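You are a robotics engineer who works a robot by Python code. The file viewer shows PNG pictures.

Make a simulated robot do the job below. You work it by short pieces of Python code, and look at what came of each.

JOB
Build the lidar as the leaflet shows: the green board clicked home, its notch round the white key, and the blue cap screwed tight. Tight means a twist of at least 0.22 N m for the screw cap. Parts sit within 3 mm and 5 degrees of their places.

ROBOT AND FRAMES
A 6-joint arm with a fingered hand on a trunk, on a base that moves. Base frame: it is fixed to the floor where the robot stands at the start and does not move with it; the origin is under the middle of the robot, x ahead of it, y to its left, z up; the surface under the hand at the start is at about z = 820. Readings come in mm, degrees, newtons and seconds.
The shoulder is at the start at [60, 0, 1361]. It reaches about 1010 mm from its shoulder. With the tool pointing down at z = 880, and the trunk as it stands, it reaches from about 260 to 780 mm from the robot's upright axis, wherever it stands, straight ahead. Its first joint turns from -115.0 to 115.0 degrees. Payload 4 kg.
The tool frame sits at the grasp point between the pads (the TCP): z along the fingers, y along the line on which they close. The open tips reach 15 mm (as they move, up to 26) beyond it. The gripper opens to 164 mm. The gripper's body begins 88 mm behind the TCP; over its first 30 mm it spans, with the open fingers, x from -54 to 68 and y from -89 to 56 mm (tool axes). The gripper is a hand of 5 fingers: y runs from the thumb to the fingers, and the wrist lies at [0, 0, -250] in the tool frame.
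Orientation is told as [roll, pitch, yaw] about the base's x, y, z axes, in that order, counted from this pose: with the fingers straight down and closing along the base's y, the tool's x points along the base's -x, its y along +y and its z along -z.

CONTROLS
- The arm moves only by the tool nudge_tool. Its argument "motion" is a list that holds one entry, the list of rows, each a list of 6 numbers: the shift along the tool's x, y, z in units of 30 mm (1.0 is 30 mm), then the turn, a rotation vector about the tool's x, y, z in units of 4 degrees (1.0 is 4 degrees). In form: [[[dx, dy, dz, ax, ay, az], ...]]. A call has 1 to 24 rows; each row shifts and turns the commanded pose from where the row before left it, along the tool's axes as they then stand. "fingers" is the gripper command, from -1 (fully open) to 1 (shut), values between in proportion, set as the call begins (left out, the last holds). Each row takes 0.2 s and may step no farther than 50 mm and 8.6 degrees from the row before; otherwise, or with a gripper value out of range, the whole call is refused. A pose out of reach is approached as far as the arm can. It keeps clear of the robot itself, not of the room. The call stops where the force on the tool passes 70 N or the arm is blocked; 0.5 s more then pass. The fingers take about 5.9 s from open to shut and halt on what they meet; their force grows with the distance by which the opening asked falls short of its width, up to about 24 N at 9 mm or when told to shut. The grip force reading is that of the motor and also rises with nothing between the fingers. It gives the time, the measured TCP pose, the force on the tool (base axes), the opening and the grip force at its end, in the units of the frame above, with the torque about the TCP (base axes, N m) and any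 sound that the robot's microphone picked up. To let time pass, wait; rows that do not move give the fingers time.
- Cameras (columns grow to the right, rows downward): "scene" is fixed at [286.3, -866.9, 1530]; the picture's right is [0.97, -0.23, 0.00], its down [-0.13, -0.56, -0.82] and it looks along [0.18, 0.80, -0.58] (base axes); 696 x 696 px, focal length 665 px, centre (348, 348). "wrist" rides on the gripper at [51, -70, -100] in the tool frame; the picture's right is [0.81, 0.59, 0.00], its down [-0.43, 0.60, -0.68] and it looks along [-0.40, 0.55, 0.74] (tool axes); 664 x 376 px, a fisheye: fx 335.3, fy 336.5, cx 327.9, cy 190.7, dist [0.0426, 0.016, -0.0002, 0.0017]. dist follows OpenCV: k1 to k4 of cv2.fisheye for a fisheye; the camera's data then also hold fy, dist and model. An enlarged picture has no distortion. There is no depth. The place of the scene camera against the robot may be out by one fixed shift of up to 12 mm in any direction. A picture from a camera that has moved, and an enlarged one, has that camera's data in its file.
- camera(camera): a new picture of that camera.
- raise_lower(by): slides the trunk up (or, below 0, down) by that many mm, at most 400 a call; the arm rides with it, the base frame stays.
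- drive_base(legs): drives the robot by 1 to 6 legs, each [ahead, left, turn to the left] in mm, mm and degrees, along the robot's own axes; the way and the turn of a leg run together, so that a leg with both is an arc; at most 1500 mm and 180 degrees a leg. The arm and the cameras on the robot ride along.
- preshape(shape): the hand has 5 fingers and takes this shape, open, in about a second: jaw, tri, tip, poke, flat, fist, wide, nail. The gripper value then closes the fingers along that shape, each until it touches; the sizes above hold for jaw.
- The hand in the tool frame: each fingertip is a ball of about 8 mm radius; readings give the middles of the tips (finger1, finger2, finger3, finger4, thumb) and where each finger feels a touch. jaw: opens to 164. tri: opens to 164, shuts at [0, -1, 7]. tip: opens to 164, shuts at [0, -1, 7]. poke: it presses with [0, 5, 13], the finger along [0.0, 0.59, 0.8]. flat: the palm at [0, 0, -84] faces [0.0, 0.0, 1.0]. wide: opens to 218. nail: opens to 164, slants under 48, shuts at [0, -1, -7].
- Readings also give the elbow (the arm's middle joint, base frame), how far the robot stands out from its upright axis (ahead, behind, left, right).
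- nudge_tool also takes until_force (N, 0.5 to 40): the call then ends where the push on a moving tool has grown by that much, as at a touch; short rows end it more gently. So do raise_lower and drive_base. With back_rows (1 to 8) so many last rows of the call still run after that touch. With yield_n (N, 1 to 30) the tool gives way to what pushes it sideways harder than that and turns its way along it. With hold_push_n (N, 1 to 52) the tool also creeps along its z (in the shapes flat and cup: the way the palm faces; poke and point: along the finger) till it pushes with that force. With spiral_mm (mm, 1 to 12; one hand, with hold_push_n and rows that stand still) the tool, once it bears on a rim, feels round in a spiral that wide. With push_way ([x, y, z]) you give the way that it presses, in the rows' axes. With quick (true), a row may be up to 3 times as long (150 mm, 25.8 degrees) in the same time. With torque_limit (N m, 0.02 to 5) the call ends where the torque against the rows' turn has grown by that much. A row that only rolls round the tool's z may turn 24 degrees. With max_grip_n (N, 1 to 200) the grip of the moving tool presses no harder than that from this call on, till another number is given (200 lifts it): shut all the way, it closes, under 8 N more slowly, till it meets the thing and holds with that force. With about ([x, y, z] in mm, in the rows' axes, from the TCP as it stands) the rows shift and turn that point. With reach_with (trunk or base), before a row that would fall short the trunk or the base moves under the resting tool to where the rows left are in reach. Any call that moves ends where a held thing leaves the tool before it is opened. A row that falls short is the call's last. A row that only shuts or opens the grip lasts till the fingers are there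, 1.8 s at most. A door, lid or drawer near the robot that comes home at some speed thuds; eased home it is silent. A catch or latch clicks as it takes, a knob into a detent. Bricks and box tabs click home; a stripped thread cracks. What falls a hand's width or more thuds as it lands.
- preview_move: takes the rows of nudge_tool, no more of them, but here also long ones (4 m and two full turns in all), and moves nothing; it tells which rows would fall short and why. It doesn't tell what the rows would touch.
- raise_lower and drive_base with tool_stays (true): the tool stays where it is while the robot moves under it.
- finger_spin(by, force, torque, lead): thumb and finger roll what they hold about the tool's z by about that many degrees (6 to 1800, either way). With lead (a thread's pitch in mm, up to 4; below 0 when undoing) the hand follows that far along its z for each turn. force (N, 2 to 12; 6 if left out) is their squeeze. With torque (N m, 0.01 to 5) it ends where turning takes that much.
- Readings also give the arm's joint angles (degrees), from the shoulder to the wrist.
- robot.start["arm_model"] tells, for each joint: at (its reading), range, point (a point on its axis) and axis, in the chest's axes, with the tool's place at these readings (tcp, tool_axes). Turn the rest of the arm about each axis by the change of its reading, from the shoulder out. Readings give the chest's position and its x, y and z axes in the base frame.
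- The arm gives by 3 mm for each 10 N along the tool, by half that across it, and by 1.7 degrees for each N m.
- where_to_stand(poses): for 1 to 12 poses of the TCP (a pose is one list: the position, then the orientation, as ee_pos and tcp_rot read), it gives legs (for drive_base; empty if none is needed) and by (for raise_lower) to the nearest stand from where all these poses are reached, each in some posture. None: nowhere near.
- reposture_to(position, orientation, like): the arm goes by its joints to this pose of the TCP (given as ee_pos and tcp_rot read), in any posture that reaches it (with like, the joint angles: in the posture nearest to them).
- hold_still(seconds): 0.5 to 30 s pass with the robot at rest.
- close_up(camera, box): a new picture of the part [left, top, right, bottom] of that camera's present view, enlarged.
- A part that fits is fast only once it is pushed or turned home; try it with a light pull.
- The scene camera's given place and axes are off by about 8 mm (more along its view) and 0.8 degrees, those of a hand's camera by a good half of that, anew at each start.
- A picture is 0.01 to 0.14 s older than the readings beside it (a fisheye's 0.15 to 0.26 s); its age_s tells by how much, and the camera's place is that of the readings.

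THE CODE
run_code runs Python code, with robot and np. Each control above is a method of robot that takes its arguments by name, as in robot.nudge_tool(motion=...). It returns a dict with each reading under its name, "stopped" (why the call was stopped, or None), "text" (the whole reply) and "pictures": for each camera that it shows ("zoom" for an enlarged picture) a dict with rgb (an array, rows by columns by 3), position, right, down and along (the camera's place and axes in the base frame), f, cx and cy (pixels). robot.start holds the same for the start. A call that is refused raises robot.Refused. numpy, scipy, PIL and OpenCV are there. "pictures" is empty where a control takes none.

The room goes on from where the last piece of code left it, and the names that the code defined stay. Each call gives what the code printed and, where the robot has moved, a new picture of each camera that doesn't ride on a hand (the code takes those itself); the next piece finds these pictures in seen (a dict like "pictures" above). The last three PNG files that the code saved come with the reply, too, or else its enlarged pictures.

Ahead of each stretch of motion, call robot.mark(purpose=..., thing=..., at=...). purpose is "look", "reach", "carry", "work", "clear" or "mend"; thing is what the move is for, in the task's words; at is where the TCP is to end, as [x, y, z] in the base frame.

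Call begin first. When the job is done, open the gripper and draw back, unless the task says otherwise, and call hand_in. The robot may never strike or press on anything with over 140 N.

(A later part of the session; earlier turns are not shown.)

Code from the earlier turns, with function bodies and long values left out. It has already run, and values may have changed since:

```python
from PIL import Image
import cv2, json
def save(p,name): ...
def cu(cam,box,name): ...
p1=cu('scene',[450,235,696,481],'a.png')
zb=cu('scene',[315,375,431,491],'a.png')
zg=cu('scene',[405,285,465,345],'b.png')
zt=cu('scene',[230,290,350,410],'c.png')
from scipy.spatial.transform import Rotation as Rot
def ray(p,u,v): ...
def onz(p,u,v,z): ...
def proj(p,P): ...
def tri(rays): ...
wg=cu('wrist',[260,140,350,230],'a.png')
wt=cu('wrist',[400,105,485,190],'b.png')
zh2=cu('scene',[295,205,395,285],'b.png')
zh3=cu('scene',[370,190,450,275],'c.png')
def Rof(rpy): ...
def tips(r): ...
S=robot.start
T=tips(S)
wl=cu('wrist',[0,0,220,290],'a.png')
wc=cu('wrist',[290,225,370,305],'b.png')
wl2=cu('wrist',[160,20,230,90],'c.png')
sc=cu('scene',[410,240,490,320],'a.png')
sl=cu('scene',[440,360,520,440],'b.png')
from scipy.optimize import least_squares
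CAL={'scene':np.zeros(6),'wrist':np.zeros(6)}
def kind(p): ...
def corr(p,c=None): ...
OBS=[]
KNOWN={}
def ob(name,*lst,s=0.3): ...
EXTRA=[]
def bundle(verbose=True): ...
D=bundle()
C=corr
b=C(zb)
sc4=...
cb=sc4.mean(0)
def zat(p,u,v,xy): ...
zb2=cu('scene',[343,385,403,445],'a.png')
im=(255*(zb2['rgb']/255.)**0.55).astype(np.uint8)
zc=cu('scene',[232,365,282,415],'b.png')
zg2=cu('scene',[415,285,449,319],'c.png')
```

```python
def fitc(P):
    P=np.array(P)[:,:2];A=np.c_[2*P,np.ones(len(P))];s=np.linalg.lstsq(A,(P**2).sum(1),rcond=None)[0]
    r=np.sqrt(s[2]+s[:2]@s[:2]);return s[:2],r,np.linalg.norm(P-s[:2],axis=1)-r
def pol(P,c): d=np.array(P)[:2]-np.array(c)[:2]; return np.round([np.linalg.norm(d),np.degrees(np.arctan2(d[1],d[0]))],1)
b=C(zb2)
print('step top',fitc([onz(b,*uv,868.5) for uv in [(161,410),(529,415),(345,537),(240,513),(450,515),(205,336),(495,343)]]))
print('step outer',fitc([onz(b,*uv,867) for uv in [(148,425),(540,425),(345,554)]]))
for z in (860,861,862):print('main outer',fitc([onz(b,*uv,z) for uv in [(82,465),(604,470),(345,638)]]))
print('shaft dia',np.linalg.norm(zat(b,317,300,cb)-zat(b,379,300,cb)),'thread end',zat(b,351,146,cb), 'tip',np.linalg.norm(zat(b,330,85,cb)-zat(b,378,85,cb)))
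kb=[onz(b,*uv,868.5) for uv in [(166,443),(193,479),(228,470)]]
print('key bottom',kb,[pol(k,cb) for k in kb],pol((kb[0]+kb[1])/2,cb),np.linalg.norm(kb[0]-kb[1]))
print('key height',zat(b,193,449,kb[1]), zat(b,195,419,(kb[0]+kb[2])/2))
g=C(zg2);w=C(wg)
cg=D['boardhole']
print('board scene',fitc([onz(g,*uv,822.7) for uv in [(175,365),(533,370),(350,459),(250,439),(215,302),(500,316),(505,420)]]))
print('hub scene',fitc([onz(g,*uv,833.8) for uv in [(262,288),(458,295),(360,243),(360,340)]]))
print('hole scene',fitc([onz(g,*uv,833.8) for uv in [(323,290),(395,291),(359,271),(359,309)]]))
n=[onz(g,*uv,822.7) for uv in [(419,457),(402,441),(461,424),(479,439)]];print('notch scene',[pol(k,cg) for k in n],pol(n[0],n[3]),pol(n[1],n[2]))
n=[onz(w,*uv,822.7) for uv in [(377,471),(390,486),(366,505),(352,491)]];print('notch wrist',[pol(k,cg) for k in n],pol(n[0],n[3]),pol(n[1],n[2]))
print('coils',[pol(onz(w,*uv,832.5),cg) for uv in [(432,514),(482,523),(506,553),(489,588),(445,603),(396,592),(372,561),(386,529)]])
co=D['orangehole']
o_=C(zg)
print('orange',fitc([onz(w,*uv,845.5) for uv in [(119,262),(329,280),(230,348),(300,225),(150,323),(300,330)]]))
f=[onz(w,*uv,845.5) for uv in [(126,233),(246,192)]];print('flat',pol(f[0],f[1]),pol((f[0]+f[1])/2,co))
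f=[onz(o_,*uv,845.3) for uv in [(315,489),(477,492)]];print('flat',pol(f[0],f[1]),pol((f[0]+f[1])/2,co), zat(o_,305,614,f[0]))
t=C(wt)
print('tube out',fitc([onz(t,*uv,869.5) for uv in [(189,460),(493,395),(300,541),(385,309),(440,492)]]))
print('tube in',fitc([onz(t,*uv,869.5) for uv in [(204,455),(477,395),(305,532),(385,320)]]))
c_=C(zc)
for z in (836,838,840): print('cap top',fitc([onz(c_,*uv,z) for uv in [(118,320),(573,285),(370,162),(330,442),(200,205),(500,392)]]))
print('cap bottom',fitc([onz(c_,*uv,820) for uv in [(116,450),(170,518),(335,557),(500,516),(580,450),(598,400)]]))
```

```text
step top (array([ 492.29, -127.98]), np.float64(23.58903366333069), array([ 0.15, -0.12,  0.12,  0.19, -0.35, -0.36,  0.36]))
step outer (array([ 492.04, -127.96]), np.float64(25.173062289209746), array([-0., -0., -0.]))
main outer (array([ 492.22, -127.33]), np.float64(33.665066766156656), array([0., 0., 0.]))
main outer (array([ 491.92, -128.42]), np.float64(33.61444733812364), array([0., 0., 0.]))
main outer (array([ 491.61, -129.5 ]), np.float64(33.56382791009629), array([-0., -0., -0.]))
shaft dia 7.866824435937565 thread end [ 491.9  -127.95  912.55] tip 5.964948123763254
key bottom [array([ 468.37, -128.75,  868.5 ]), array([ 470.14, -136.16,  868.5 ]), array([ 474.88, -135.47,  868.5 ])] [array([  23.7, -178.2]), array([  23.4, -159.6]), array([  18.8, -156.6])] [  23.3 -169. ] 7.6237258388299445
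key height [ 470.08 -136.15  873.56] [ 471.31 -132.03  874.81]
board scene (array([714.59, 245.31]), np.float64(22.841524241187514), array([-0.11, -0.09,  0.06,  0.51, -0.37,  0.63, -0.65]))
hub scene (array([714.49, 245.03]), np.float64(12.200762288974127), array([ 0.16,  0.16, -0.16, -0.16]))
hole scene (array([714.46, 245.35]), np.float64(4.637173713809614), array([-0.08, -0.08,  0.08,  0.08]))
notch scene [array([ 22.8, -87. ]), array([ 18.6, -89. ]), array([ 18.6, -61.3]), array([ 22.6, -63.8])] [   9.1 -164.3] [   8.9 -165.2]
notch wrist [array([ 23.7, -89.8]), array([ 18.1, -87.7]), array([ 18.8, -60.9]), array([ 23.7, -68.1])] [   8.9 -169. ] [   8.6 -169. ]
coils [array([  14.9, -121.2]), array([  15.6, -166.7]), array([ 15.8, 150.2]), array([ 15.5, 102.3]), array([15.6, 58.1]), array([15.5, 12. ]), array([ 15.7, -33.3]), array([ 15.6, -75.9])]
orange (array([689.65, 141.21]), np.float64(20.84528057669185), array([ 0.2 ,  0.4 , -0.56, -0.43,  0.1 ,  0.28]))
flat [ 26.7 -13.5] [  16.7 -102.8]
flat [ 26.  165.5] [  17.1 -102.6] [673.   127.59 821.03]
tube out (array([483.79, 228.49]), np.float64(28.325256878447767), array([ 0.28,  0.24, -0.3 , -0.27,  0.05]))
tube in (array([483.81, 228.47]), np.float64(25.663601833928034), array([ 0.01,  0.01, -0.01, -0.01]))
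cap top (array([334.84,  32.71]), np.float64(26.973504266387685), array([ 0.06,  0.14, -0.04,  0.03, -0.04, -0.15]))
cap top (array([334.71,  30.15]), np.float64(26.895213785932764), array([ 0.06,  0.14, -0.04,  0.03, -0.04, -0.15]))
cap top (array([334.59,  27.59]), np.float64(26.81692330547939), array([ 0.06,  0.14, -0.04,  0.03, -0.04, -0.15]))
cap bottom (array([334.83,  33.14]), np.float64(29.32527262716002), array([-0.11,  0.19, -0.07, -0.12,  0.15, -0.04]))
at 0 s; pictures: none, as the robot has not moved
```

```python
from scipy.interpolate import CubicSpline, PchipInterpolator
LAST=dict(robot.start)
def show(r):
    global LAST
    LAST=r
    print(r['text'])
    return r
def rows_for(poses,start=None):
    p=np.array(LAST['ee_pos'],float) if start is None else np.array(start[0],float)
    R=Rof(LAST['tcp_rot']) if start is None else Rof(start[1])
    rows=[]
    for q,rpy in poses:
        Rn=Rof(rpy)
        rows.append(list(R.T@(np.array(q)-p)/30)+list(np.degrees(Rot.from_matrix(R.T@Rn).as_rotvec())/4))
        p=np.array(q,float);R=Rn
    return [[float(x) for x in r] for r in rows]
def bez(ctrl,t):
    c=[np.array(x,float) for x in ctrl]
    while len(c)>1: c=[(1-t)*a+t*b for a,b in zip(c,c[1:])]
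    return c[0]
def path(ctrl,rpy,n,dyaw=None,yw=(0,1)):
    p0=np.array(LAST['ee_pos'],float); r0=np.array(LAST['tcp_rot'],float); r1=np.array(rpy,float)
    r1[2]=r0[2]+(((r1[2]-r0[2]+180)%360-180) if dyaw is None else dyaw)
    ts=np.linspace(0,1,400);B=np.array([bez([p0]+list(ctrl),t) for t in ts])
    s=np.r_[0,np.cumsum(np.linalg.norm(np.diff(B,axis=0),axis=1))];s/=max(s[-1],1e-9)
    v=np.minimum(1,np.minimum(np.arange(n)+.7,n-np.arange(n)-.5)/max(1,n*.28));u=np.cumsum(v)/v.sum()
    out=[]
    for a in u:
        q=np.array([np.interp(a,s,B[:,k]) for k in range(3)]);b=np.clip((a-yw[0])/(yw[1]-yw[0]),0,1)
        out.append((q,r0+(r1-r0)*b))
    return out
def chk(rows):
    a=np.array(rows);print('rows',len(a),'max mm',np.linalg.norm(a[:,:3],axis=1).max()*30,'max deg',np.linalg.norm(a[:,3:],axis=1).max()*4)
def fing(w): return float(1-2*w/164.)
rows=rows_for(path([[690,215,1040],[714.3,245,885]],[0,0,58],20)+[(np.array([714.3,245,845]),[0,0,58])]);chk(rows)
print(robot.preview_move(motion=[rows])['text'])
zw=cu('scene',[60,0,300,240],'a.png')
zw2=cu('scene',[0,190,150,340],'b.png')
s0=C(S['pictures']['scene'])
print(onz(s0,185,333,820),onz(s0,335,690,820),onz(s0,508,322,820))
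```

```text
rows 21 max mm 39.99999999999999 max deg 3.965835364768417
every row is in reach
fingertips at the last pose, as now bent (base frame): [[692.0, 158.0, 839.0], [624.0, 239.0, 839.0], [680.0, 329.0, 840.0], [782.0, 303.0, 840.0], [790.0, 198.0, 840.0]]
[220.23 247.08 820.  ] [ 359.91 -485.16  820.  ] [837.92 149.29 820.  ]
at 0 s; pictures: scene, a.png, b.png
```

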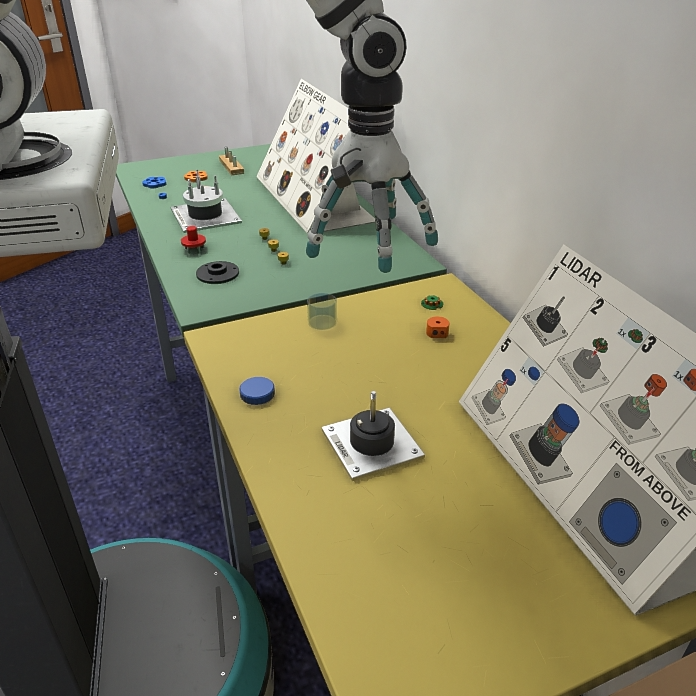

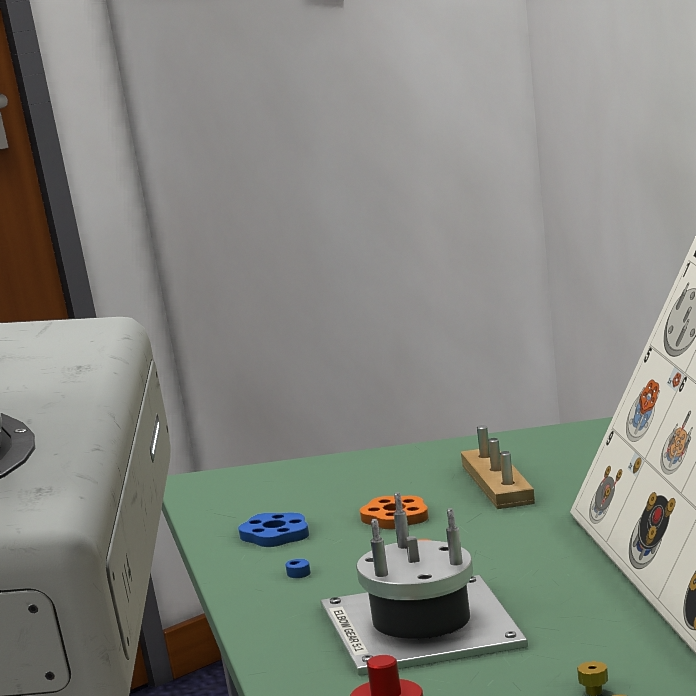

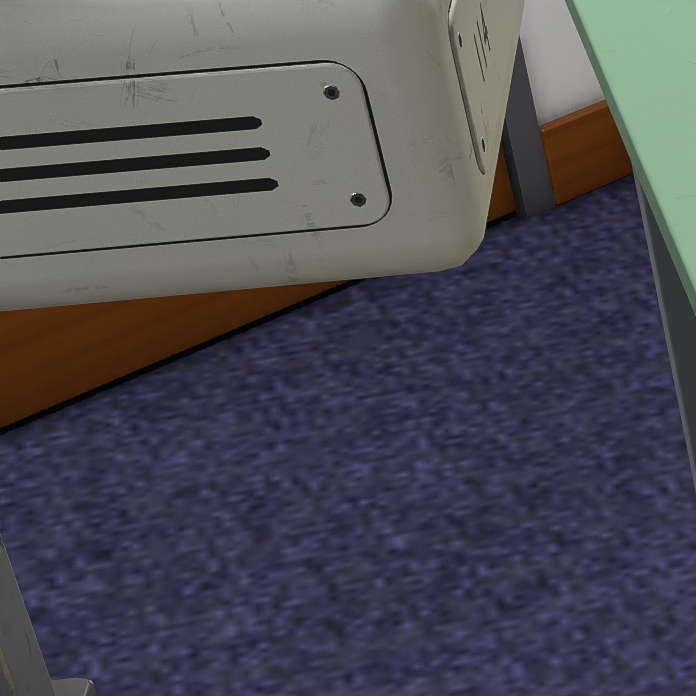

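```python
def enh(p,s=25,g=6):
    x=cv2.cvtColor(p['rgb'],cv2.COLOR_RGB2GRAY).astype(np.float32)
    y=cv2.GaussianBlur(x,(0,0),2)-cv2.GaussianBlur(x,(0,0),s)
    return np.clip(128+g*y,0,255).astype(np.uint8)
a=cu('scene',[400,180,580,360],'a.png');b_=cu('wrist',[190,200,450,376],'b.png')
Image.fromarray(enh(a,g=14)).save('a.png');Image.fromarray(enh(b_,g=14)).save('b.png')
nrm=np.array([.984,.18,0])
for r1,r2 in [((435,320),(205,270)),((420,260),(180,300))]:
    P,e=tri([ray(C(sc),*r1),ray(C(wc),*r2)]);print(P,e,(P-D['ycorner'])@nrm)
```

```text
[817.79 358.79 809.55] [np.float64(0.4316854692499494), np.float64(0.4316854692501111)] 17.67278810969257
[796.93 323.69 847.9 ] [np.float64(0.1973384224703555), np.float64(0.19733842247047498)] -9.176505134930888
at 0 s; pictures: a.png, b.png
```

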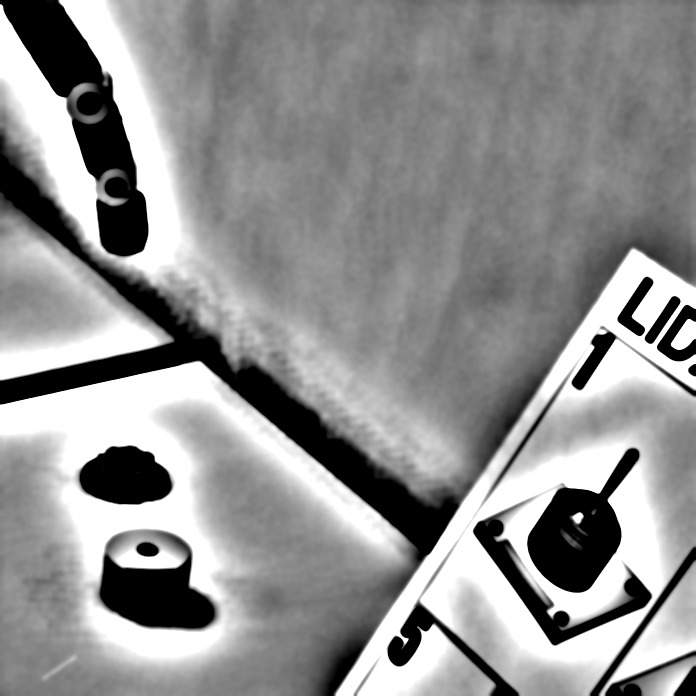

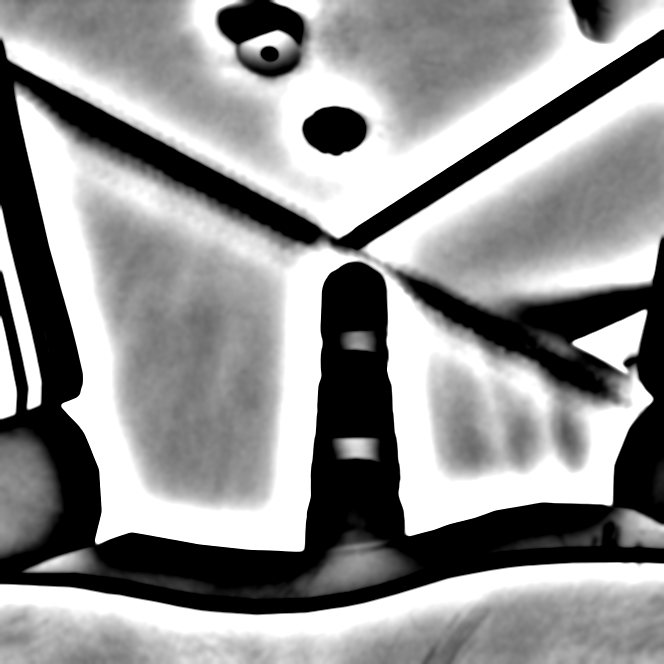

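```python
tg=np.array([-.18,.984,0])
ga=cv2.GaussianBlur(cv2.cvtColor(a['rgb'],cv2.COLOR_RGB2GRAY).astype(np.float32),(0,0),1.5);gb=cv2.GaussianBlur(cv2.cvtColor(b_['rgb'],cv2.COLOR_RGB2GRAY).astype(np.float32),(0,0),1.5)
uu,vv=np.meshgrid(np.arange(135,275,1.),np.arange(270,490,1.))
bb=C(b_);dirs=bb['along']+((uu-bb['cx'])/bb['f'])[...,None]*bb['right']+((vv-bb['cy'])/bb['f'])[...,None]*bb['down']
ref=gb[270:490,135:275];hp=lambda x:(x-cv2.GaussianBlur(x,(0,0),10))[12:-12,12:-12]
out=[]
for dd in range(-10,200,5):
    t=((D['ycorner']-bb['position'])@nrm+dd)/(dirs@nrm);P=bb['position']+dirs*t[...,None]
    uv=proj(C(a),P.reshape(-1,3)).reshape(*uu.shape,2).astype(np.float32)
    x=cv2.remap(ga,uv[...,0],uv[...,1],cv2.INTER_LINEAR)
    out.append((dd,round(np.corrcoef(hp(x).ravel(),hp(ref).ravel())[0,1],2)))
print(np.array(out).T)
f1=onz(C(zw2),556,206,0);f2=onz(C(zw2),632,176,0);print(f1,f2,onz(C(zw2),0,433,0))
o,d=ray(C(zw),552,380);t=((f1-o)@tg)/(d@tg);P=o+t*d;print(P,(P-D['ycorner'])@nrm)
```

```text
[[-10.    -5.     0.     5.    10.    15.    20.    25.    30.    35.    40.    45.    50.    55.    60.    65.    70.    75.    80.    85.    90.    95.
  100.   105.   110.   115.   120.   125.   130.   135.   140.   145.   150.   155.   160.   165.   170.   175.   180.   185.   190.   195.  ]
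 [ -0.01  -0.1   -0.09  -0.03   0.09   0.18   0.23   0.27   0.31   0.23   0.14   0.03  -0.06  -0.07  -0.05  -0.03  -0.01   0.03   0.01  -0.01  -0.03  -0.02
    0.     0.02   0.05   0.05   0.01   0.01   0.02   0.03   0.06   0.08   0.09   0.11   0.15   0.16   0.15   0.14   0.13   0.12   0.1    0.07]]
[-175.3  2551.05    0.  ] [ -93.82 2614.95    0.  ] [-688.03 2130.35    0.  ]
[ 563.09 2686.12  453.43] 185.96180014221872
at 0 s; pictures: none, as the robot has not moved
```

```python
robot.mark(purpose='reach',thing='green board',at=[714.3,245,885])
r=show(robot.preshape(shape='tri'))
rows=rows_for(path([[700,225,1040],[714.3,245,885]],[0,0,80.5],21));chk(rows)
pv=robot.preview_move(motion=[rows])['text'];print(pv)
if 'every row is in reach' in pv:
    r=show(robot.nudge_tool(motion=[rows],fingers=fing(42)))
    r1=r
    w1=robot.camera(camera='wrist')['pictures']['wrist'];save(w1,'a.png')
    s1=cu('scene',[385,235,485,335],'b.png')
```

```text
time_s: 0.9
ee_pos: [509.6, -11.5, 1118.7]
tcp_rot: [-0.2, 0.2, 0.0]
wrist_force: [-0.2, 0.1, 0.1]
moment: [0.0, -0.03, -0.01]
width: 164.1
grasp_force: 0.1
shape: tri
fingertips: [[110.8, -35.6, -9.5], [52.7, 72.4, 8.0], [-52.9, 72.6, 6.5], [-111.3, -36.4, -10.7], [0.5, -90.2, 7.5]]
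joint angles: [1.5, 23.2, 0.0, 120.0, -0.1, 36.9, -91.4]
elbow: [233.3, -7.0, 1671.9]
trunk travel left (down, up): [-889.0, 101.0]
robot x, y, heading: [1.9, 2.7, 0.2]
stands out: [634.0, 308.0, 308.0, 308.0]
chest position: [1.1, 1.4, 1359.9]
chest axes: [[1.0, 0.0, -0.0013], [0.0, 1.0, -0.0008], [0.0013, 0.0008, 1.0]]
rows 21 max mm 27.72022373787611 max deg 5.252352040174759
every row is in reach
fingertips at the last pose, as now bent (base frame): [[731.0, 130.0, 897.0], [633.0, 205.0, 880.0], [650.0, 310.0, 880.0], [767.0, 349.0, 897.0], [802.0, 230.0, 880.0]]
time_s: 6.1
ee_pos: [713.1, 245.5, 887.6]
tcp_rot: [0.1, -0.1, 80.6]
wrist_force: [0.3, 0.1, 0.2]
moment: [0.01, 0.01, -0.01]
width: 41.9
grasp_force: 0.1
shape: tri
fingertips: [[113.2, -36.8, -10.7], [17.3, 22.4, 6.9], [-17.4, 22.6, 7.6], [-113.3, -36.8, -11.2], [0.0, -29.1, 7.2]]
joint angles: [-20.4, 83.3, 0.0, 45.4, 0.2, 51.0, -150.3]
elbow: [392.6, 122.6, 1361.2]
joints allow a turn about the tool's z of: [320.0, -20.0]
trunk travel left (down, up): [-889.0, 101.0]
robot x, y, heading: [1.9, 2.7, 0.2]
stands out: [800.0, 308.0, 364.0, 308.0]
chest position: [3.3, 3.3, 1361.7]
chest axes: [[1.0, 0.0, -0.0023], [0.0, 1.0, -0.0018], [0.0023, 0.0018, 1.0]]
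at 6 s; pictures: scene, a.png, b.png
```

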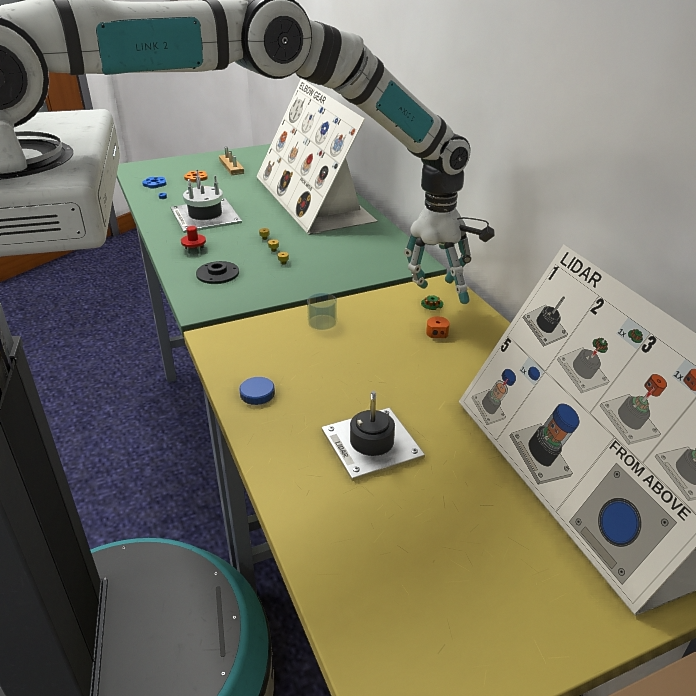

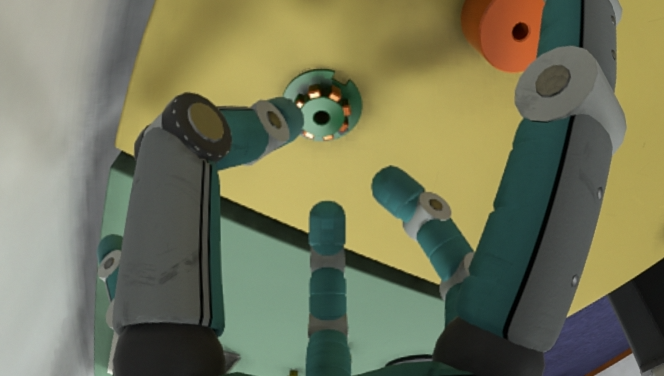

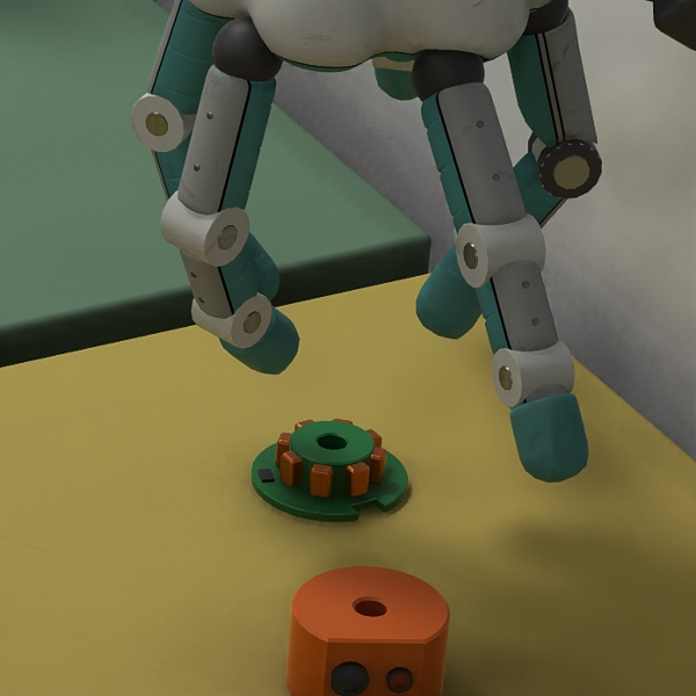

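```python
w1b=cu('wrist',[265,50,385,170],'a.png')
w1f=cu('wrist',[295,145,455,265],'b.png')
w1o=cu('wrist',[450,0,560,100],'c.png')
```

```text
at 6 s; pictures: a.png, b.png, c.png
```

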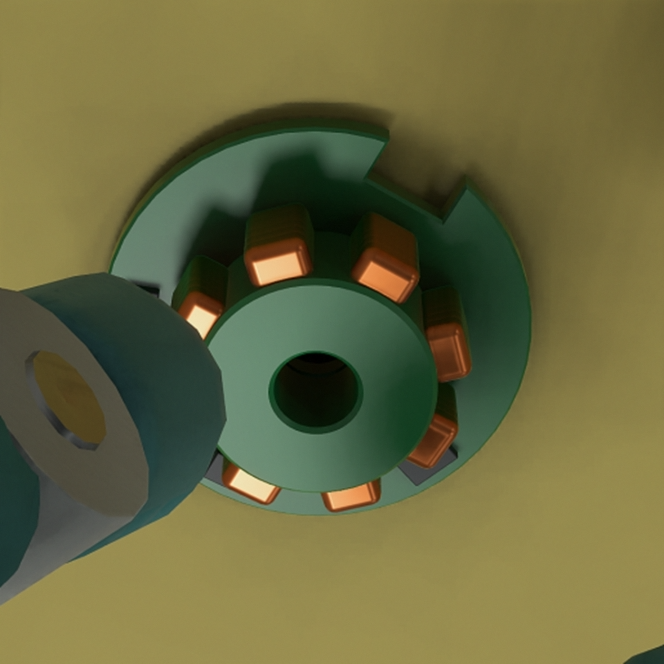

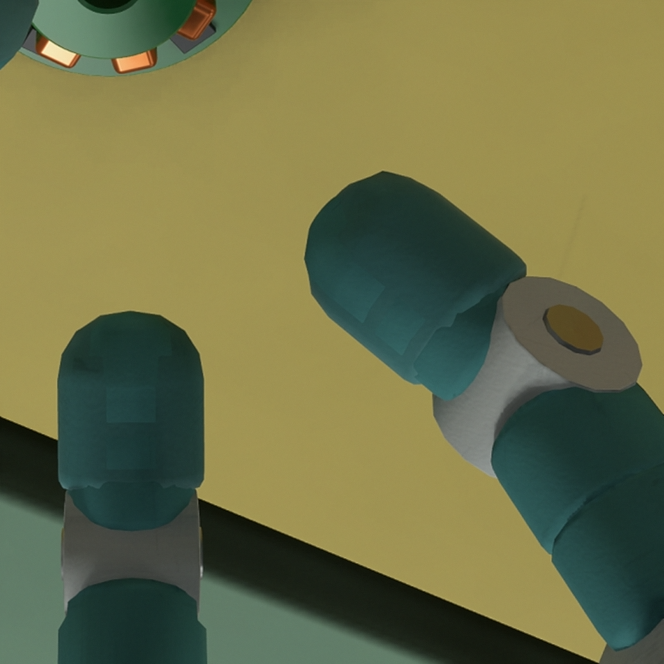

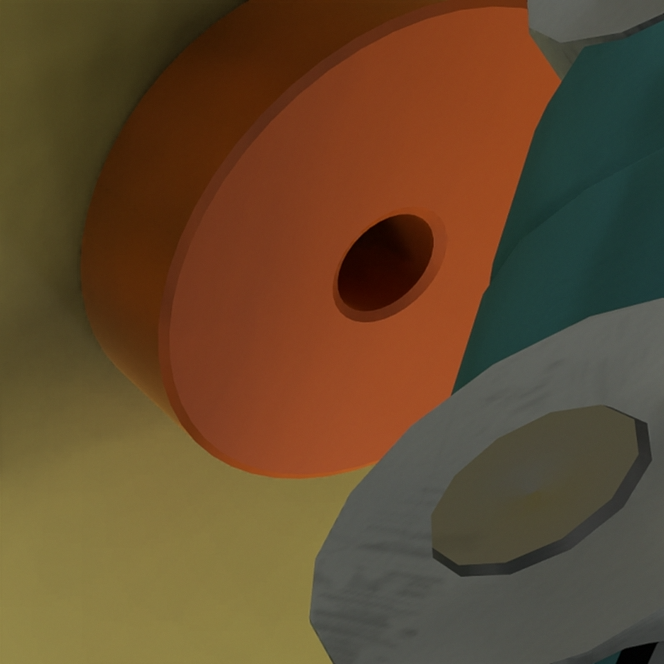

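```python
T1=tips(r1)
ob('boardhole',(w1b,316,392),s=.15)
ob('orangehole',(w1o,389,264),s=.15)
ob('f3_1',(w1f,131,382),s=.4);KNOWN['f3_1']=(T1[2],.7)
ob('f2_1',(w1f,380,249),(s1,270,344),s=.4);KNOWN['f2_1']=(T1[1],.7)
ob('th_1',(w1b,98,400),(s1,446,308),s=.4);KNOWN['th_1']=(T1[4],.7)
ob('f1_1',(s1,553,448),s=.6);KNOWN['f1_1']=(T1[0],.7)
D=bundle()
w=C(w1b);cg=D['boardhole']
print('hub',fitc([onz(w,*uv,cg[2]) for uv in [(320,285),(436,390),(318,492),(225,330),(400,320),(400,463),(240,468)]]))
print('hole',fitc([onz(w,*uv,cg[2]) for uv in [(268,392),(364,392),(316,348),(316,434)]]))
for dz in (10,11,12):
    print(dz,'disc',fitc([onz(w,*uv,cg[2]-dz) for uv in [(320,131),(530,320),(320,515),(200,165),(388,141),(468,187),(490,440),(130,240)]]))
n=[onz(w,*uv,cg[2]-11) for uv in [(388,141),(366,178),(444,222),(468,187)]];print('notch',[pol(k,cg) for k in n],pol(n[0],n[3]),pol(n[1],n[2]))
print('coils',[pol(onz(w,*uv,cg[2]-1),cg) for uv in [(276,255),(392,262),(464,348),(448,447),(354,506),(245,493)]])
```

```text
cost 16.339872530225502 scene [ 3.57  0.63 12.2   0.48 -0.41 -0.21] +- [2.06 2.05 3.32 0.1  0.1  0.21] 
wrist [-1.99 -1.89 -3.4  -0.58  0.36  0.32] +- [0.66 0.6  1.06 0.12 0.12 0.21]
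boardhole [714.01 248.15 834.84] +- [0.44 0.51 0.62] res [0.15 0.09 0.02]
f1_0 [ 424.3   -39.73 1112.13] +- [0.64 0.77 0.68] res [0.71]
f1_1 [730.81 128.25 898.68] +- [0.55 0.64 0.58] res [0.59]
f2_1 [687.24 231.8  879.91] +- [0.43 0.48 0.48] res [0.07 0.38]
f3_0 [ 562.57   60.85 1111.64] +- [0.66 0.7  0.66] res [0.05]
f3_1 [692.69 266.14 880.63] +- [0.54 0.54 0.58] res [0.37]
f4_0 [ 595.26  -39.93 1111.36] +- [0.64 0.75 0.64] res [0.55]
gcorner [797.78 393.42 817.37] +- [2.8  4.98 3.47] res [0.05 0.05]
leaf12 [ 804.8  -152.7  1056.58] +- [1.73 1.47 1.46] res [0.26 0.26]
leafBL [660.17 -73.75 830.88] +- [1.02 0.91 1.05] res [0.11 0.11]
leafTLi [ 790.11  -54.02 1056.89] +- [1.73 1.49 1.41] res [0.38 0.38]
leafTLo [ 803.85  -43.36 1083.59] +- [1.8  1.55 1.38] res [0.12 0.12]
leafX [ 739.81 -162.34  943.92] +- [1.59 1.36 1.59] res [0.37 0.37]
orangehole [688.89 143.3  846.34] +- [0.56 0.68 0.52] res [0.08 0.19 0.07]
th_0 [ 509.57 -102.04 1111.13] +- [0.64 0.75 0.66] res [0.32]
th_1 [742.71 240.36 879.82] +- [0.46 0.51 0.52] res [0.53 0.16]
tubebot [481.26 229.08 821.34] +- [0.66 1.64 1.43] res [0.23 0.15]
tubetop [481.41 227.79 872.19] +- [0.65 2.22 1.95] res [0.15 0.15]
ycorner [799.52 367.2  820.6 ] +- [1.45 2.38 1.54] res [0.28 0.22]
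[[ 0.06  0.08  0.02 -0.06  0.02  0.03]
 [-0.07 -0.1  -0.05  0.03 -0.01 -0.02]]
hub (array([713.39, 248.35]), np.float64(11.865248642327126), array([ 0.25,  0.12, -0.09, -0.21, -0.19, -0.06,  0.17]))
hole (array([713.76, 248.24]), np.float64(4.915631926165679), array([-0.05, -0.05,  0.05,  0.05]))
10 disc (array([713.7 , 247.72]), np.float64(22.29023368530344), array([ 0.09, -0.23,  0.07, -0.01,  0.13, -0.  ,  0.09, -0.13]))
11 disc (array([713.31, 248.12]), np.float64(22.425922602418638), array([ 0.09, -0.23,  0.07, -0.01,  0.13, -0.  ,  0.09, -0.13]))
12 disc (array([712.93, 248.53]), np.float64(22.561611519541167), array([ 0.09, -0.23,  0.07, -0.01,  0.13, -0.  ,  0.09, -0.13]))
notch [array([ 22.3, -64.6]), array([ 18. , -62.2]), array([ 18.2, -91.5]), array([ 22.4, -88.7])] [ 9.3 14.2] [ 9.2 14.2]
coils [array([ 14.6, -31.3]), array([ 15.4, -75. ]), array([  15.5, -120.1]), array([  15.7, -163.8]), array([ 15.4, 149.7]), array([ 15.2, 104.4])]
at 6 s; pictures: none, as the robot has not moved
```

```python
robot.mark(purpose='reach',thing='green board',at=[713.7,248.2,839])
ps=path([[713.7,248.2,870],[713.7,248.2,842]],[0,0,81],10)+[(np.array([713.7,248.2,842-0.7*k]),[0,0,81]) for k in range(1,10)]
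rows=rows_for(ps);chk(rows)
r=show(robot.nudge_tool(motion=[rows],fingers=fing(36),until_force=1.5))
r2=r
w2=cu('wrist',[245,105,425,285],'a.png')
s2=cu('scene',[400,265,464,329],'b.png')
```

```text
rows 19 max mm 6.155504836959052 max deg 0.05710618694984639
time_s: 11.3
ee_pos: [713.3, 247.4, 836.1]
tcp_rot: [0.1, -0.1, 80.6]
wrist_force: [0.4, -0.6, 2.0]
moment: [-0.02, 0.02, 0.01]
width: 37.5
grasp_force: 0.1
shape: tri
fingertips: [[112.2, -36.2, -10.9], [15.5, 20.2, 5.9], [-14.5, 20.6, 5.7], [-112.4, -35.9, -11.5], [-0.7, -26.0, 5.8]]
touch: [-, [13.0, 20.2, 14.4], -, -, [0.9, -26.1, 15.0]]
joint angles: [-20.7, 94.0, 0.0, 32.6, 0.2, 53.3, -150.0]
elbow: [387.1, 122.6, 1296.0]
joints allow a turn about the tool's z of: [320.0, -20.0]
trunk travel left (down, up): [-889.0, 101.0]
robot x, y, heading: [1.9, 2.7, 0.2]
stands out: [801.0, 308.0, 367.0, 308.0]
chest position: [3.2, 3.2, 1361.7]
chest axes: [[1.0, 0.0, -0.0022], [0.0, 1.0, -0.0018], [0.0022, 0.0018, 1.0]]
stopped in row 19: the force on the tool changed by as much as was asked; the commanded pose now lies on the row's line, as far along as the tool got
at 11 s; pictures: scene, a.png, b.png
```

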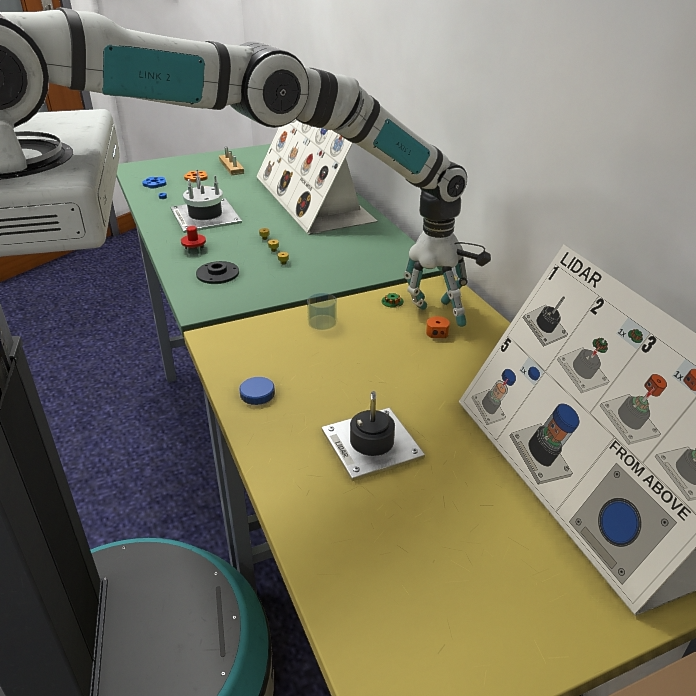

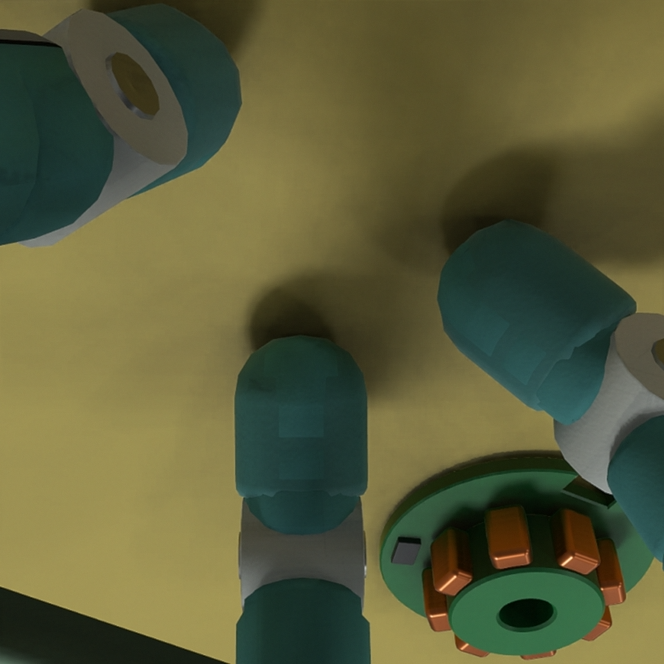

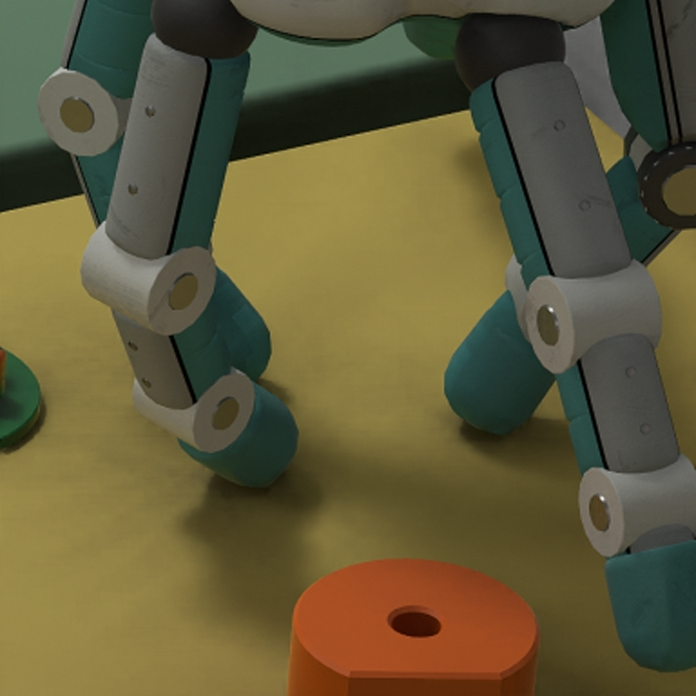

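```python
s2b=cu('scene',[372,278,416,322],'a.png')
w2b=cu('wrist',[340,210,440,310],'b.png')
w2f=robot.camera(camera='wrist')['pictures']['wrist'];save(w2f,'c.png')
w=C(w2)
cg2=onz(w,527,613,834.8);print(cg2)
print([pol(onz(w,*uv,833.8),cg2) for uv in [(449,580),(511,559),(584,562),(622,590)]])
print([pol(onz(w,*uv,823.8),cg2) for uv in [(562,489),(608,508)]])
```

```text
[640.16 274.83 834.8 ]
[array([14.9, 13.5]), array([ 13.6, -28.7]), array([ 14.1, -75.8]), array([  15. , -117.3])]
[array([ 17.7, -61.1]), array([ 17.6, -91.6])]
at 11 s; pictures: a.png, b.png, c.png
```

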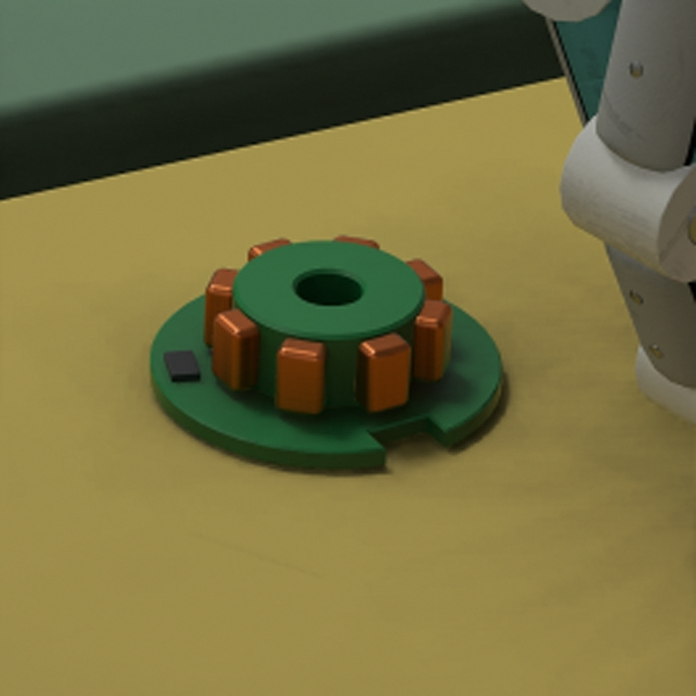

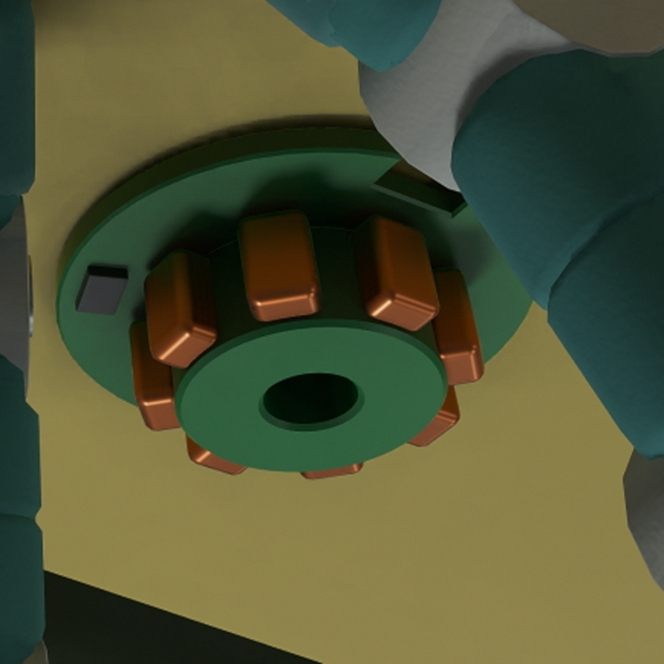

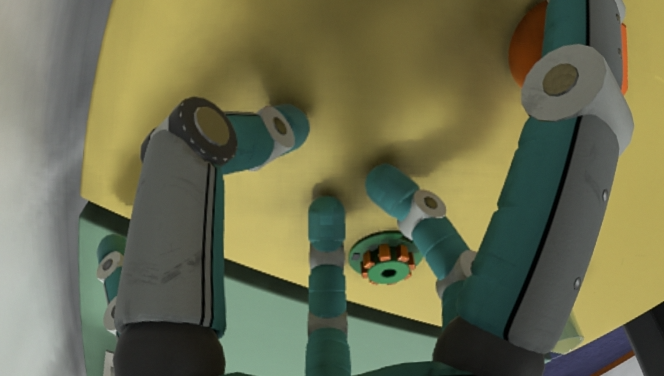

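```python
print(tri([ray(C(s2b),328,287),ray(C(w2b),312,401)]),onz(C(s2b),328,287,834.8),onz(C(w2b),312,401,834.8))
robot.mark(purpose='mend',thing='green board',at=[640.2,274.8,858])
p0=np.array(LAST['ee_pos'])
ps=path([p0+[0,0,32],p0+[0,0,48],[640.2,274.8,885],[640.2,274.8,858]],[0,0,58.8],12)
rows=rows_for(ps);chk(rows);print(np.array([p for p,_ in ps]))
r=show(robot.nudge_tool(motion=[rows],fingers=fing(41)))
r3=r
w3=cu('wrist',[255,75,395,215],'a.png')
s3=cu('scene',[360,255,430,325],'b.png')
```

```text
(array([637.86, 276.51, 833.56]), [np.float64(0.25949841224944037), np.float64(0.2594984122493026)]) [637.28 274.95 834.8 ] [639.88 275.09 834.8 ]
rows 12 max mm 12.877231761045485 max deg 2.4613573201811985
[[713.3  247.4  838.79]
 [713.18 247.45 845.31]
 [711.94 247.91 855.57]
 [706.36 250.   866.83]
 [696.29 253.78 873.76]
 [684.59 258.16 876.82]
 [672.54 262.68 877.3 ]
 [660.59 267.16 875.61]
 [649.27 271.4  871.25]
 [642.42 273.97 865.17]
 [640.34 274.75 859.91]
 [640.2  274.8  858.  ]]
time_s: 14.0
ee_pos: [640.4, 276.0, 858.3]
tcp_rot: [-0.3, 0.1, 59.4]
wrist_force: [0.1, 0.0, 0.0]
moment: [0.01, -0.04, 0.04]
width: 42.0
grasp_force: 0.1
shape: tri
fingertips: [[112.2, -36.2, -10.9], [16.9, 23.1, 6.4], [-17.3, 23.4, 5.6], [-112.4, -35.9, -11.5], [-0.3, -29.9, 5.7]]
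joint angles: [-25.4, 77.7, 0.0, 63.0, -0.4, 39.1, -123.7]
elbow: [378.2, 151.9, 1398.3]
joints allow a turn about the tool's z of: [290.0, -50.0]
trunk travel left (down, up): [-889.0, 101.0]
robot x, y, heading: [1.9, 2.7, 0.2]
stands out: [743.0, 308.0, 367.0, 308.0]
chest position: [3.1, 3.6, 1361.7]
chest axes: [[1.0, 0.0, -0.0021], [0.0, 1.0, -0.002], [0.0021, 0.002, 1.0]]
at 14 s; pictures: scene, a.png, b.png
```

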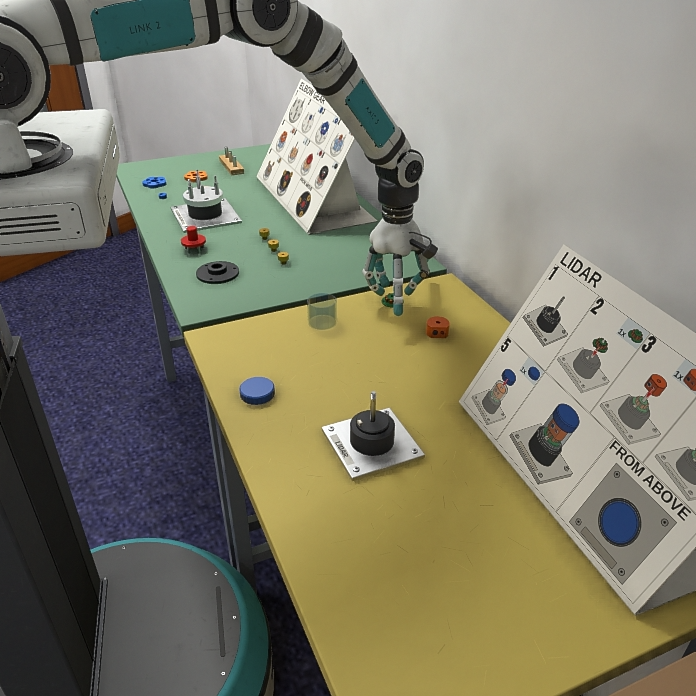

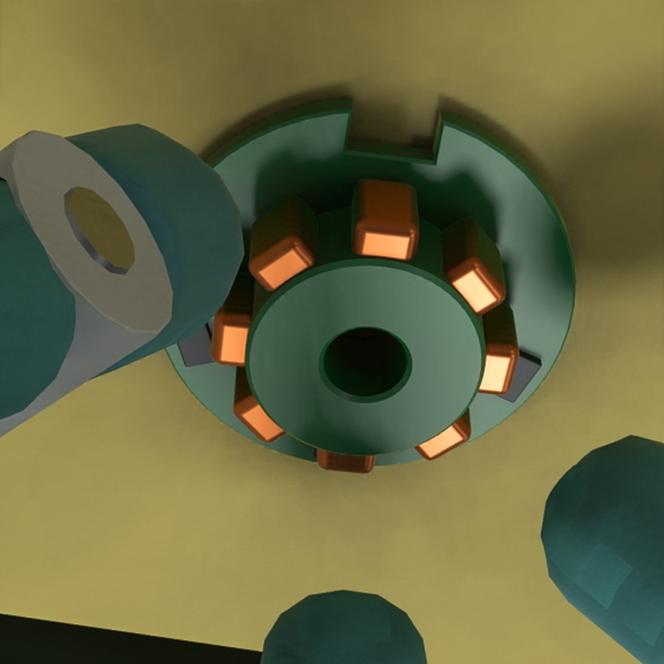

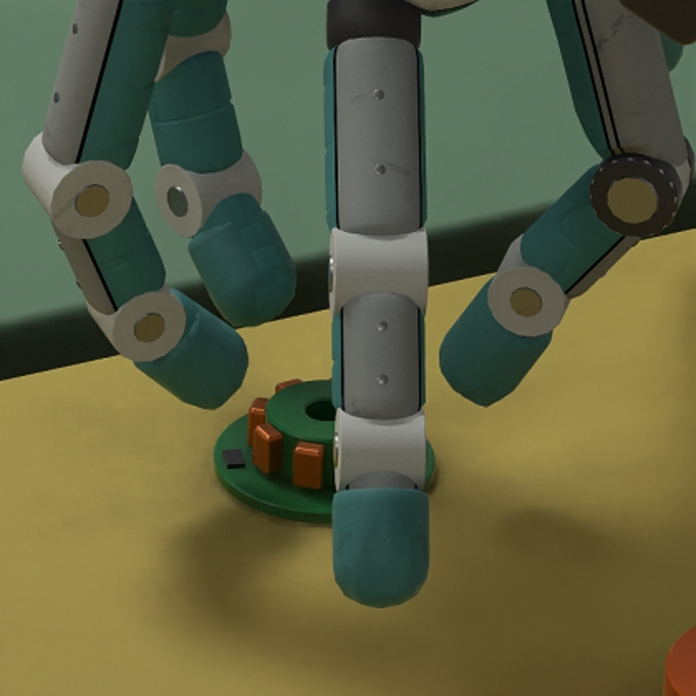

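```python
POSES={'0':S,'1':r1,'2':r2,'3':r3}
FI={'f1':0,'f2':1,'f3':2,'f4':3,'th':4}
def poseof(p):
    best=min(POSES,key=lambda k:np.linalg.norm(np.array(POSES[k]['ee_pos'])+Rof(POSES[k]['tcp_rot'])@np.array([51,-70,-100])-p['position']))
    return p.get('pose',best)
def bundle(verbose=True,only=None):
    global PPD
    names=sorted({o[3] for o in OBS}); pk=list(POSES)
    x0=[CAL['scene'],CAL['wrist']]
    kn={}
    for n in names:
        rs=[ray(corr(o[0]),o[1],o[2]) for o in OBS if o[3]==n]
        if n[:2] in FI and n[2]=='_':
            P=tips(POSES[n[3:]])[FI[n[:2]]];kn[n]=(P,pk.index(n[3:]));x0.append(P)
        else: x0.append(tri(rs)[0])
    x0=np.concatenate(x0+[np.zeros(6*len(pk))]);loc=[]
    for p,u,v,n,s in OBS:
        q=corr(p,np.zeros(6)); o,d=ray(q,u,v); A=np.stack([q['right'],q['down'],q['along']],1)
        loc.append((o,A,A.T@d,kind(p),pk.index(poseof(p)) if kind(p)=='wrist' else -1,names.index(n),s))
    N=len(names);E=np.array([POSES[k]['ee_pos'] for k in pk],float)
    def res(x,det=False):
        P=x[12:12+3*N].reshape(-1,3); PP=x[12+3*N:].reshape(-1,6);RP=Rot.from_rotvec(np.radians(PP[:,3:])).as_matrix()
        Rc={'scene':Rot.from_rotvec(np.radians(x[3:6])).as_matrix(),'wrist':Rot.from_rotvec(np.radians(x[9:12])).as_matrix()}
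        out=[x[:3]/np.array([7,7,12]),x[3:6]/0.6,x[6:9]/np.array([3,3,4.5]),x[9:12]/0.4,(PP/np.array([.5,.5,.5,.1,.1,.1])).ravel()]
        dd=[]
        for o,A,dl,k,ip,i,s in loc:
            c=x[:6] if k=='scene' else x[6:12]
            oo=o+A@c[:3]; d=A@Rc[k]@dl
            if ip>=0: oo=E[ip]+PP[ip,:3]+RP[ip]@(oo-E[ip]); d=RP[ip]@d
            v=P[i]-oo; e=v-d*(v@d); out.append(e/s); dd.append(np.linalg.norm(e))
        for n,(K,ip) in kn.items():
            out.append((P[names.index(n)]-(E[ip]+PP[ip,:3]+RP[ip]@(K-E[ip])))/.6)
        D=dict(zip(names,P))
        for f in EXTRA: out.append(np.array(f(D),float).ravel())
        if det: return D,dd,PP
        return np.concatenate(out)
    sol=least_squares(res,x0,loss='soft_l1',f_scale=2)
    D,dd,PP=res(sol.x,True);PPD=dict(zip(pk,PP))
    CAL['scene']=sol.x[:6];CAL['wrist']=sol.x[6:12]
    sd=np.sqrt(np.diag(np.linalg.pinv(sol.jac.T@sol.jac)))
    if verbose:
        print('cost',sol.cost,'scene',CAL['scene'],'+-',sd[:6],'\nwrist',CAL['wrist'],'+-',sd[6:12])
        for i,n in enumerate(names):
            if only is None or any(k in n for k in only): print(n,D[n],'+-',sd[12+3*i:15+3*i],'res',np.array([d for d,o in zip(dd,OBS) if o[3]==n]))
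        for k in pk: print(k,PPD[k])
    return D
ob('board2',(s2b,328,287),(w2b,312,401),(w3,365.5,363),s=.15)
ob('f3_2',(w2,301,401),s=.4);ob('f2_2',(w2,506,290),(s2,251,440),s=.4);ob('th_2',(w2,151,92),(s2,492,387),s=.4)
ob('f3_3',(w3,343,674),(s3,251,281),s=.4);ob('f2_3',(w3,631,529),(s3,203,364),s=.4);ob('th_3',(w3,128,238),(s3,484,361),s=.4);ob('f1_3',(s3,381,560),s=.5)
D=bundle(only=['board','orange','_3','_2'])
w=C(w3);cg=D['board2']-PPD['3'][:3];print(cg)
print('hub',fitc([onz(w,*uv,cg[2]) for uv in [(366,265),(481,360),(365,455),(250,360),(285,295),(446,295)]]))
print('hole',fitc([onz(w,*uv,cg[2]) for uv in [(319,363),(412,363),(365,325),(365,402)]]))
for dz in (10,11,12):
    print(dz,'disc',fitc([onz(w,*uv,cg[2]-dz) for uv in [(350,110),(443,120),(573,290),(530,185),(250,142),(540,385),(290,455),(180,375)]]))
n=[onz(w,*uv,cg[2]-11) for uv in [(350,110),(344,151),(437,163),(443,120)]];print('notch',[pol(k,cg) for k in n],pol(n[0],n[3]),pol(n[1],n[2]))
```

```text
cost 42.731752447161966 scene [ 1.36  0.55 16.09  0.51 -0.29 -0.22] +- [2.23 2.18 3.33 0.1  0.1  0.2 ] 
wrist [-0.58 -1.16 -4.09 -0.58  0.19  0.4 ] +- [0.48 0.46 0.81 0.13 0.13 0.2 ]
board2 [638.02 275.28 835.07] +- [0.45 0.5  0.51] res [0.22 0.09 0.12]
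boardhole [713.83 247.04 836.4 ] +- [0.49 0.63 0.6 ] res [0.19 0.02 0.05]
f1_3 [614.62 161.26 869.9 ] +- [0.59 0.68 0.6 ] res [0.48]
f2_2 [690.5  235.77 829.8 ] +- [0.49 0.58 0.54] res [0.43 0.4 ]
f2_3 [611.   272.99 850.9 ] +- [0.51 0.6  0.6 ] res [0.13 0.35]
f3_2 [695.53 266.63 831.06] +- [0.63 0.77 0.7 ] res [0.58]
f3_3 [628.91 302.51 851.73] +- [0.51 0.64 0.6 ] res [0.29 0.11]
orangehole [688.51 142.52 847.86] +- [0.57 0.69 0.56] res [0.17 0.16 0.08]
th_2 [740.01 243.93 830.02] +- [0.53 0.59 0.57] res [0.43 0.44]
th_3 [666.22 260.41 851.8 ] +- [0.49 0.64 0.63] res [0.09 0.41]
0 [ 0.04  0.23 -0.11  0.04 -0.02 -0.03]
1 [ 0.53 -0.33  0.13 -0.05 -0.05  0.04]
2 [-0.09 -0.14 -0.04  0.02  0.04 -0.02]
3 [-0.48  0.21 -0.02 -0.    0.02  0.03]
[638.51 275.07 835.08]
hub (array([638.5 , 275.28]), np.float64(11.68667682992575), array([ 0.19,  0.06,  0.01, -0.  , -0.08, -0.17]))
hole (array([638.54, 275.11]), np.float64(4.751229997710035), array([-0.03, -0.03,  0.03,  0.03]))
10 disc (array([638.76, 274.68]), np.float64(22.136414500886787), array([ 0.15,  0.32, -0.04, -0.43, -0.14,  0.17, -0.01, -0.03]))
11 disc (array([638.48, 275.29]), np.float64(22.29971562078663), array([ 0.15,  0.32, -0.04, -0.43, -0.14,  0.17, -0.01, -0.03]))
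12 disc (array([638.2, 275.9]), np.float64(22.463016740698233), array([ 0.15,  0.32, -0.04, -0.43, -0.14,  0.18, -0.01, -0.03]))
notch [array([ 22.2, -62.8]), array([ 18. , -59.9]), array([ 18., -90.]), array([ 22.4, -86.3])] [ 9.1 16.4] [ 9.3 15. ]
at 14 s; pictures: none, as the robot has not moved
```

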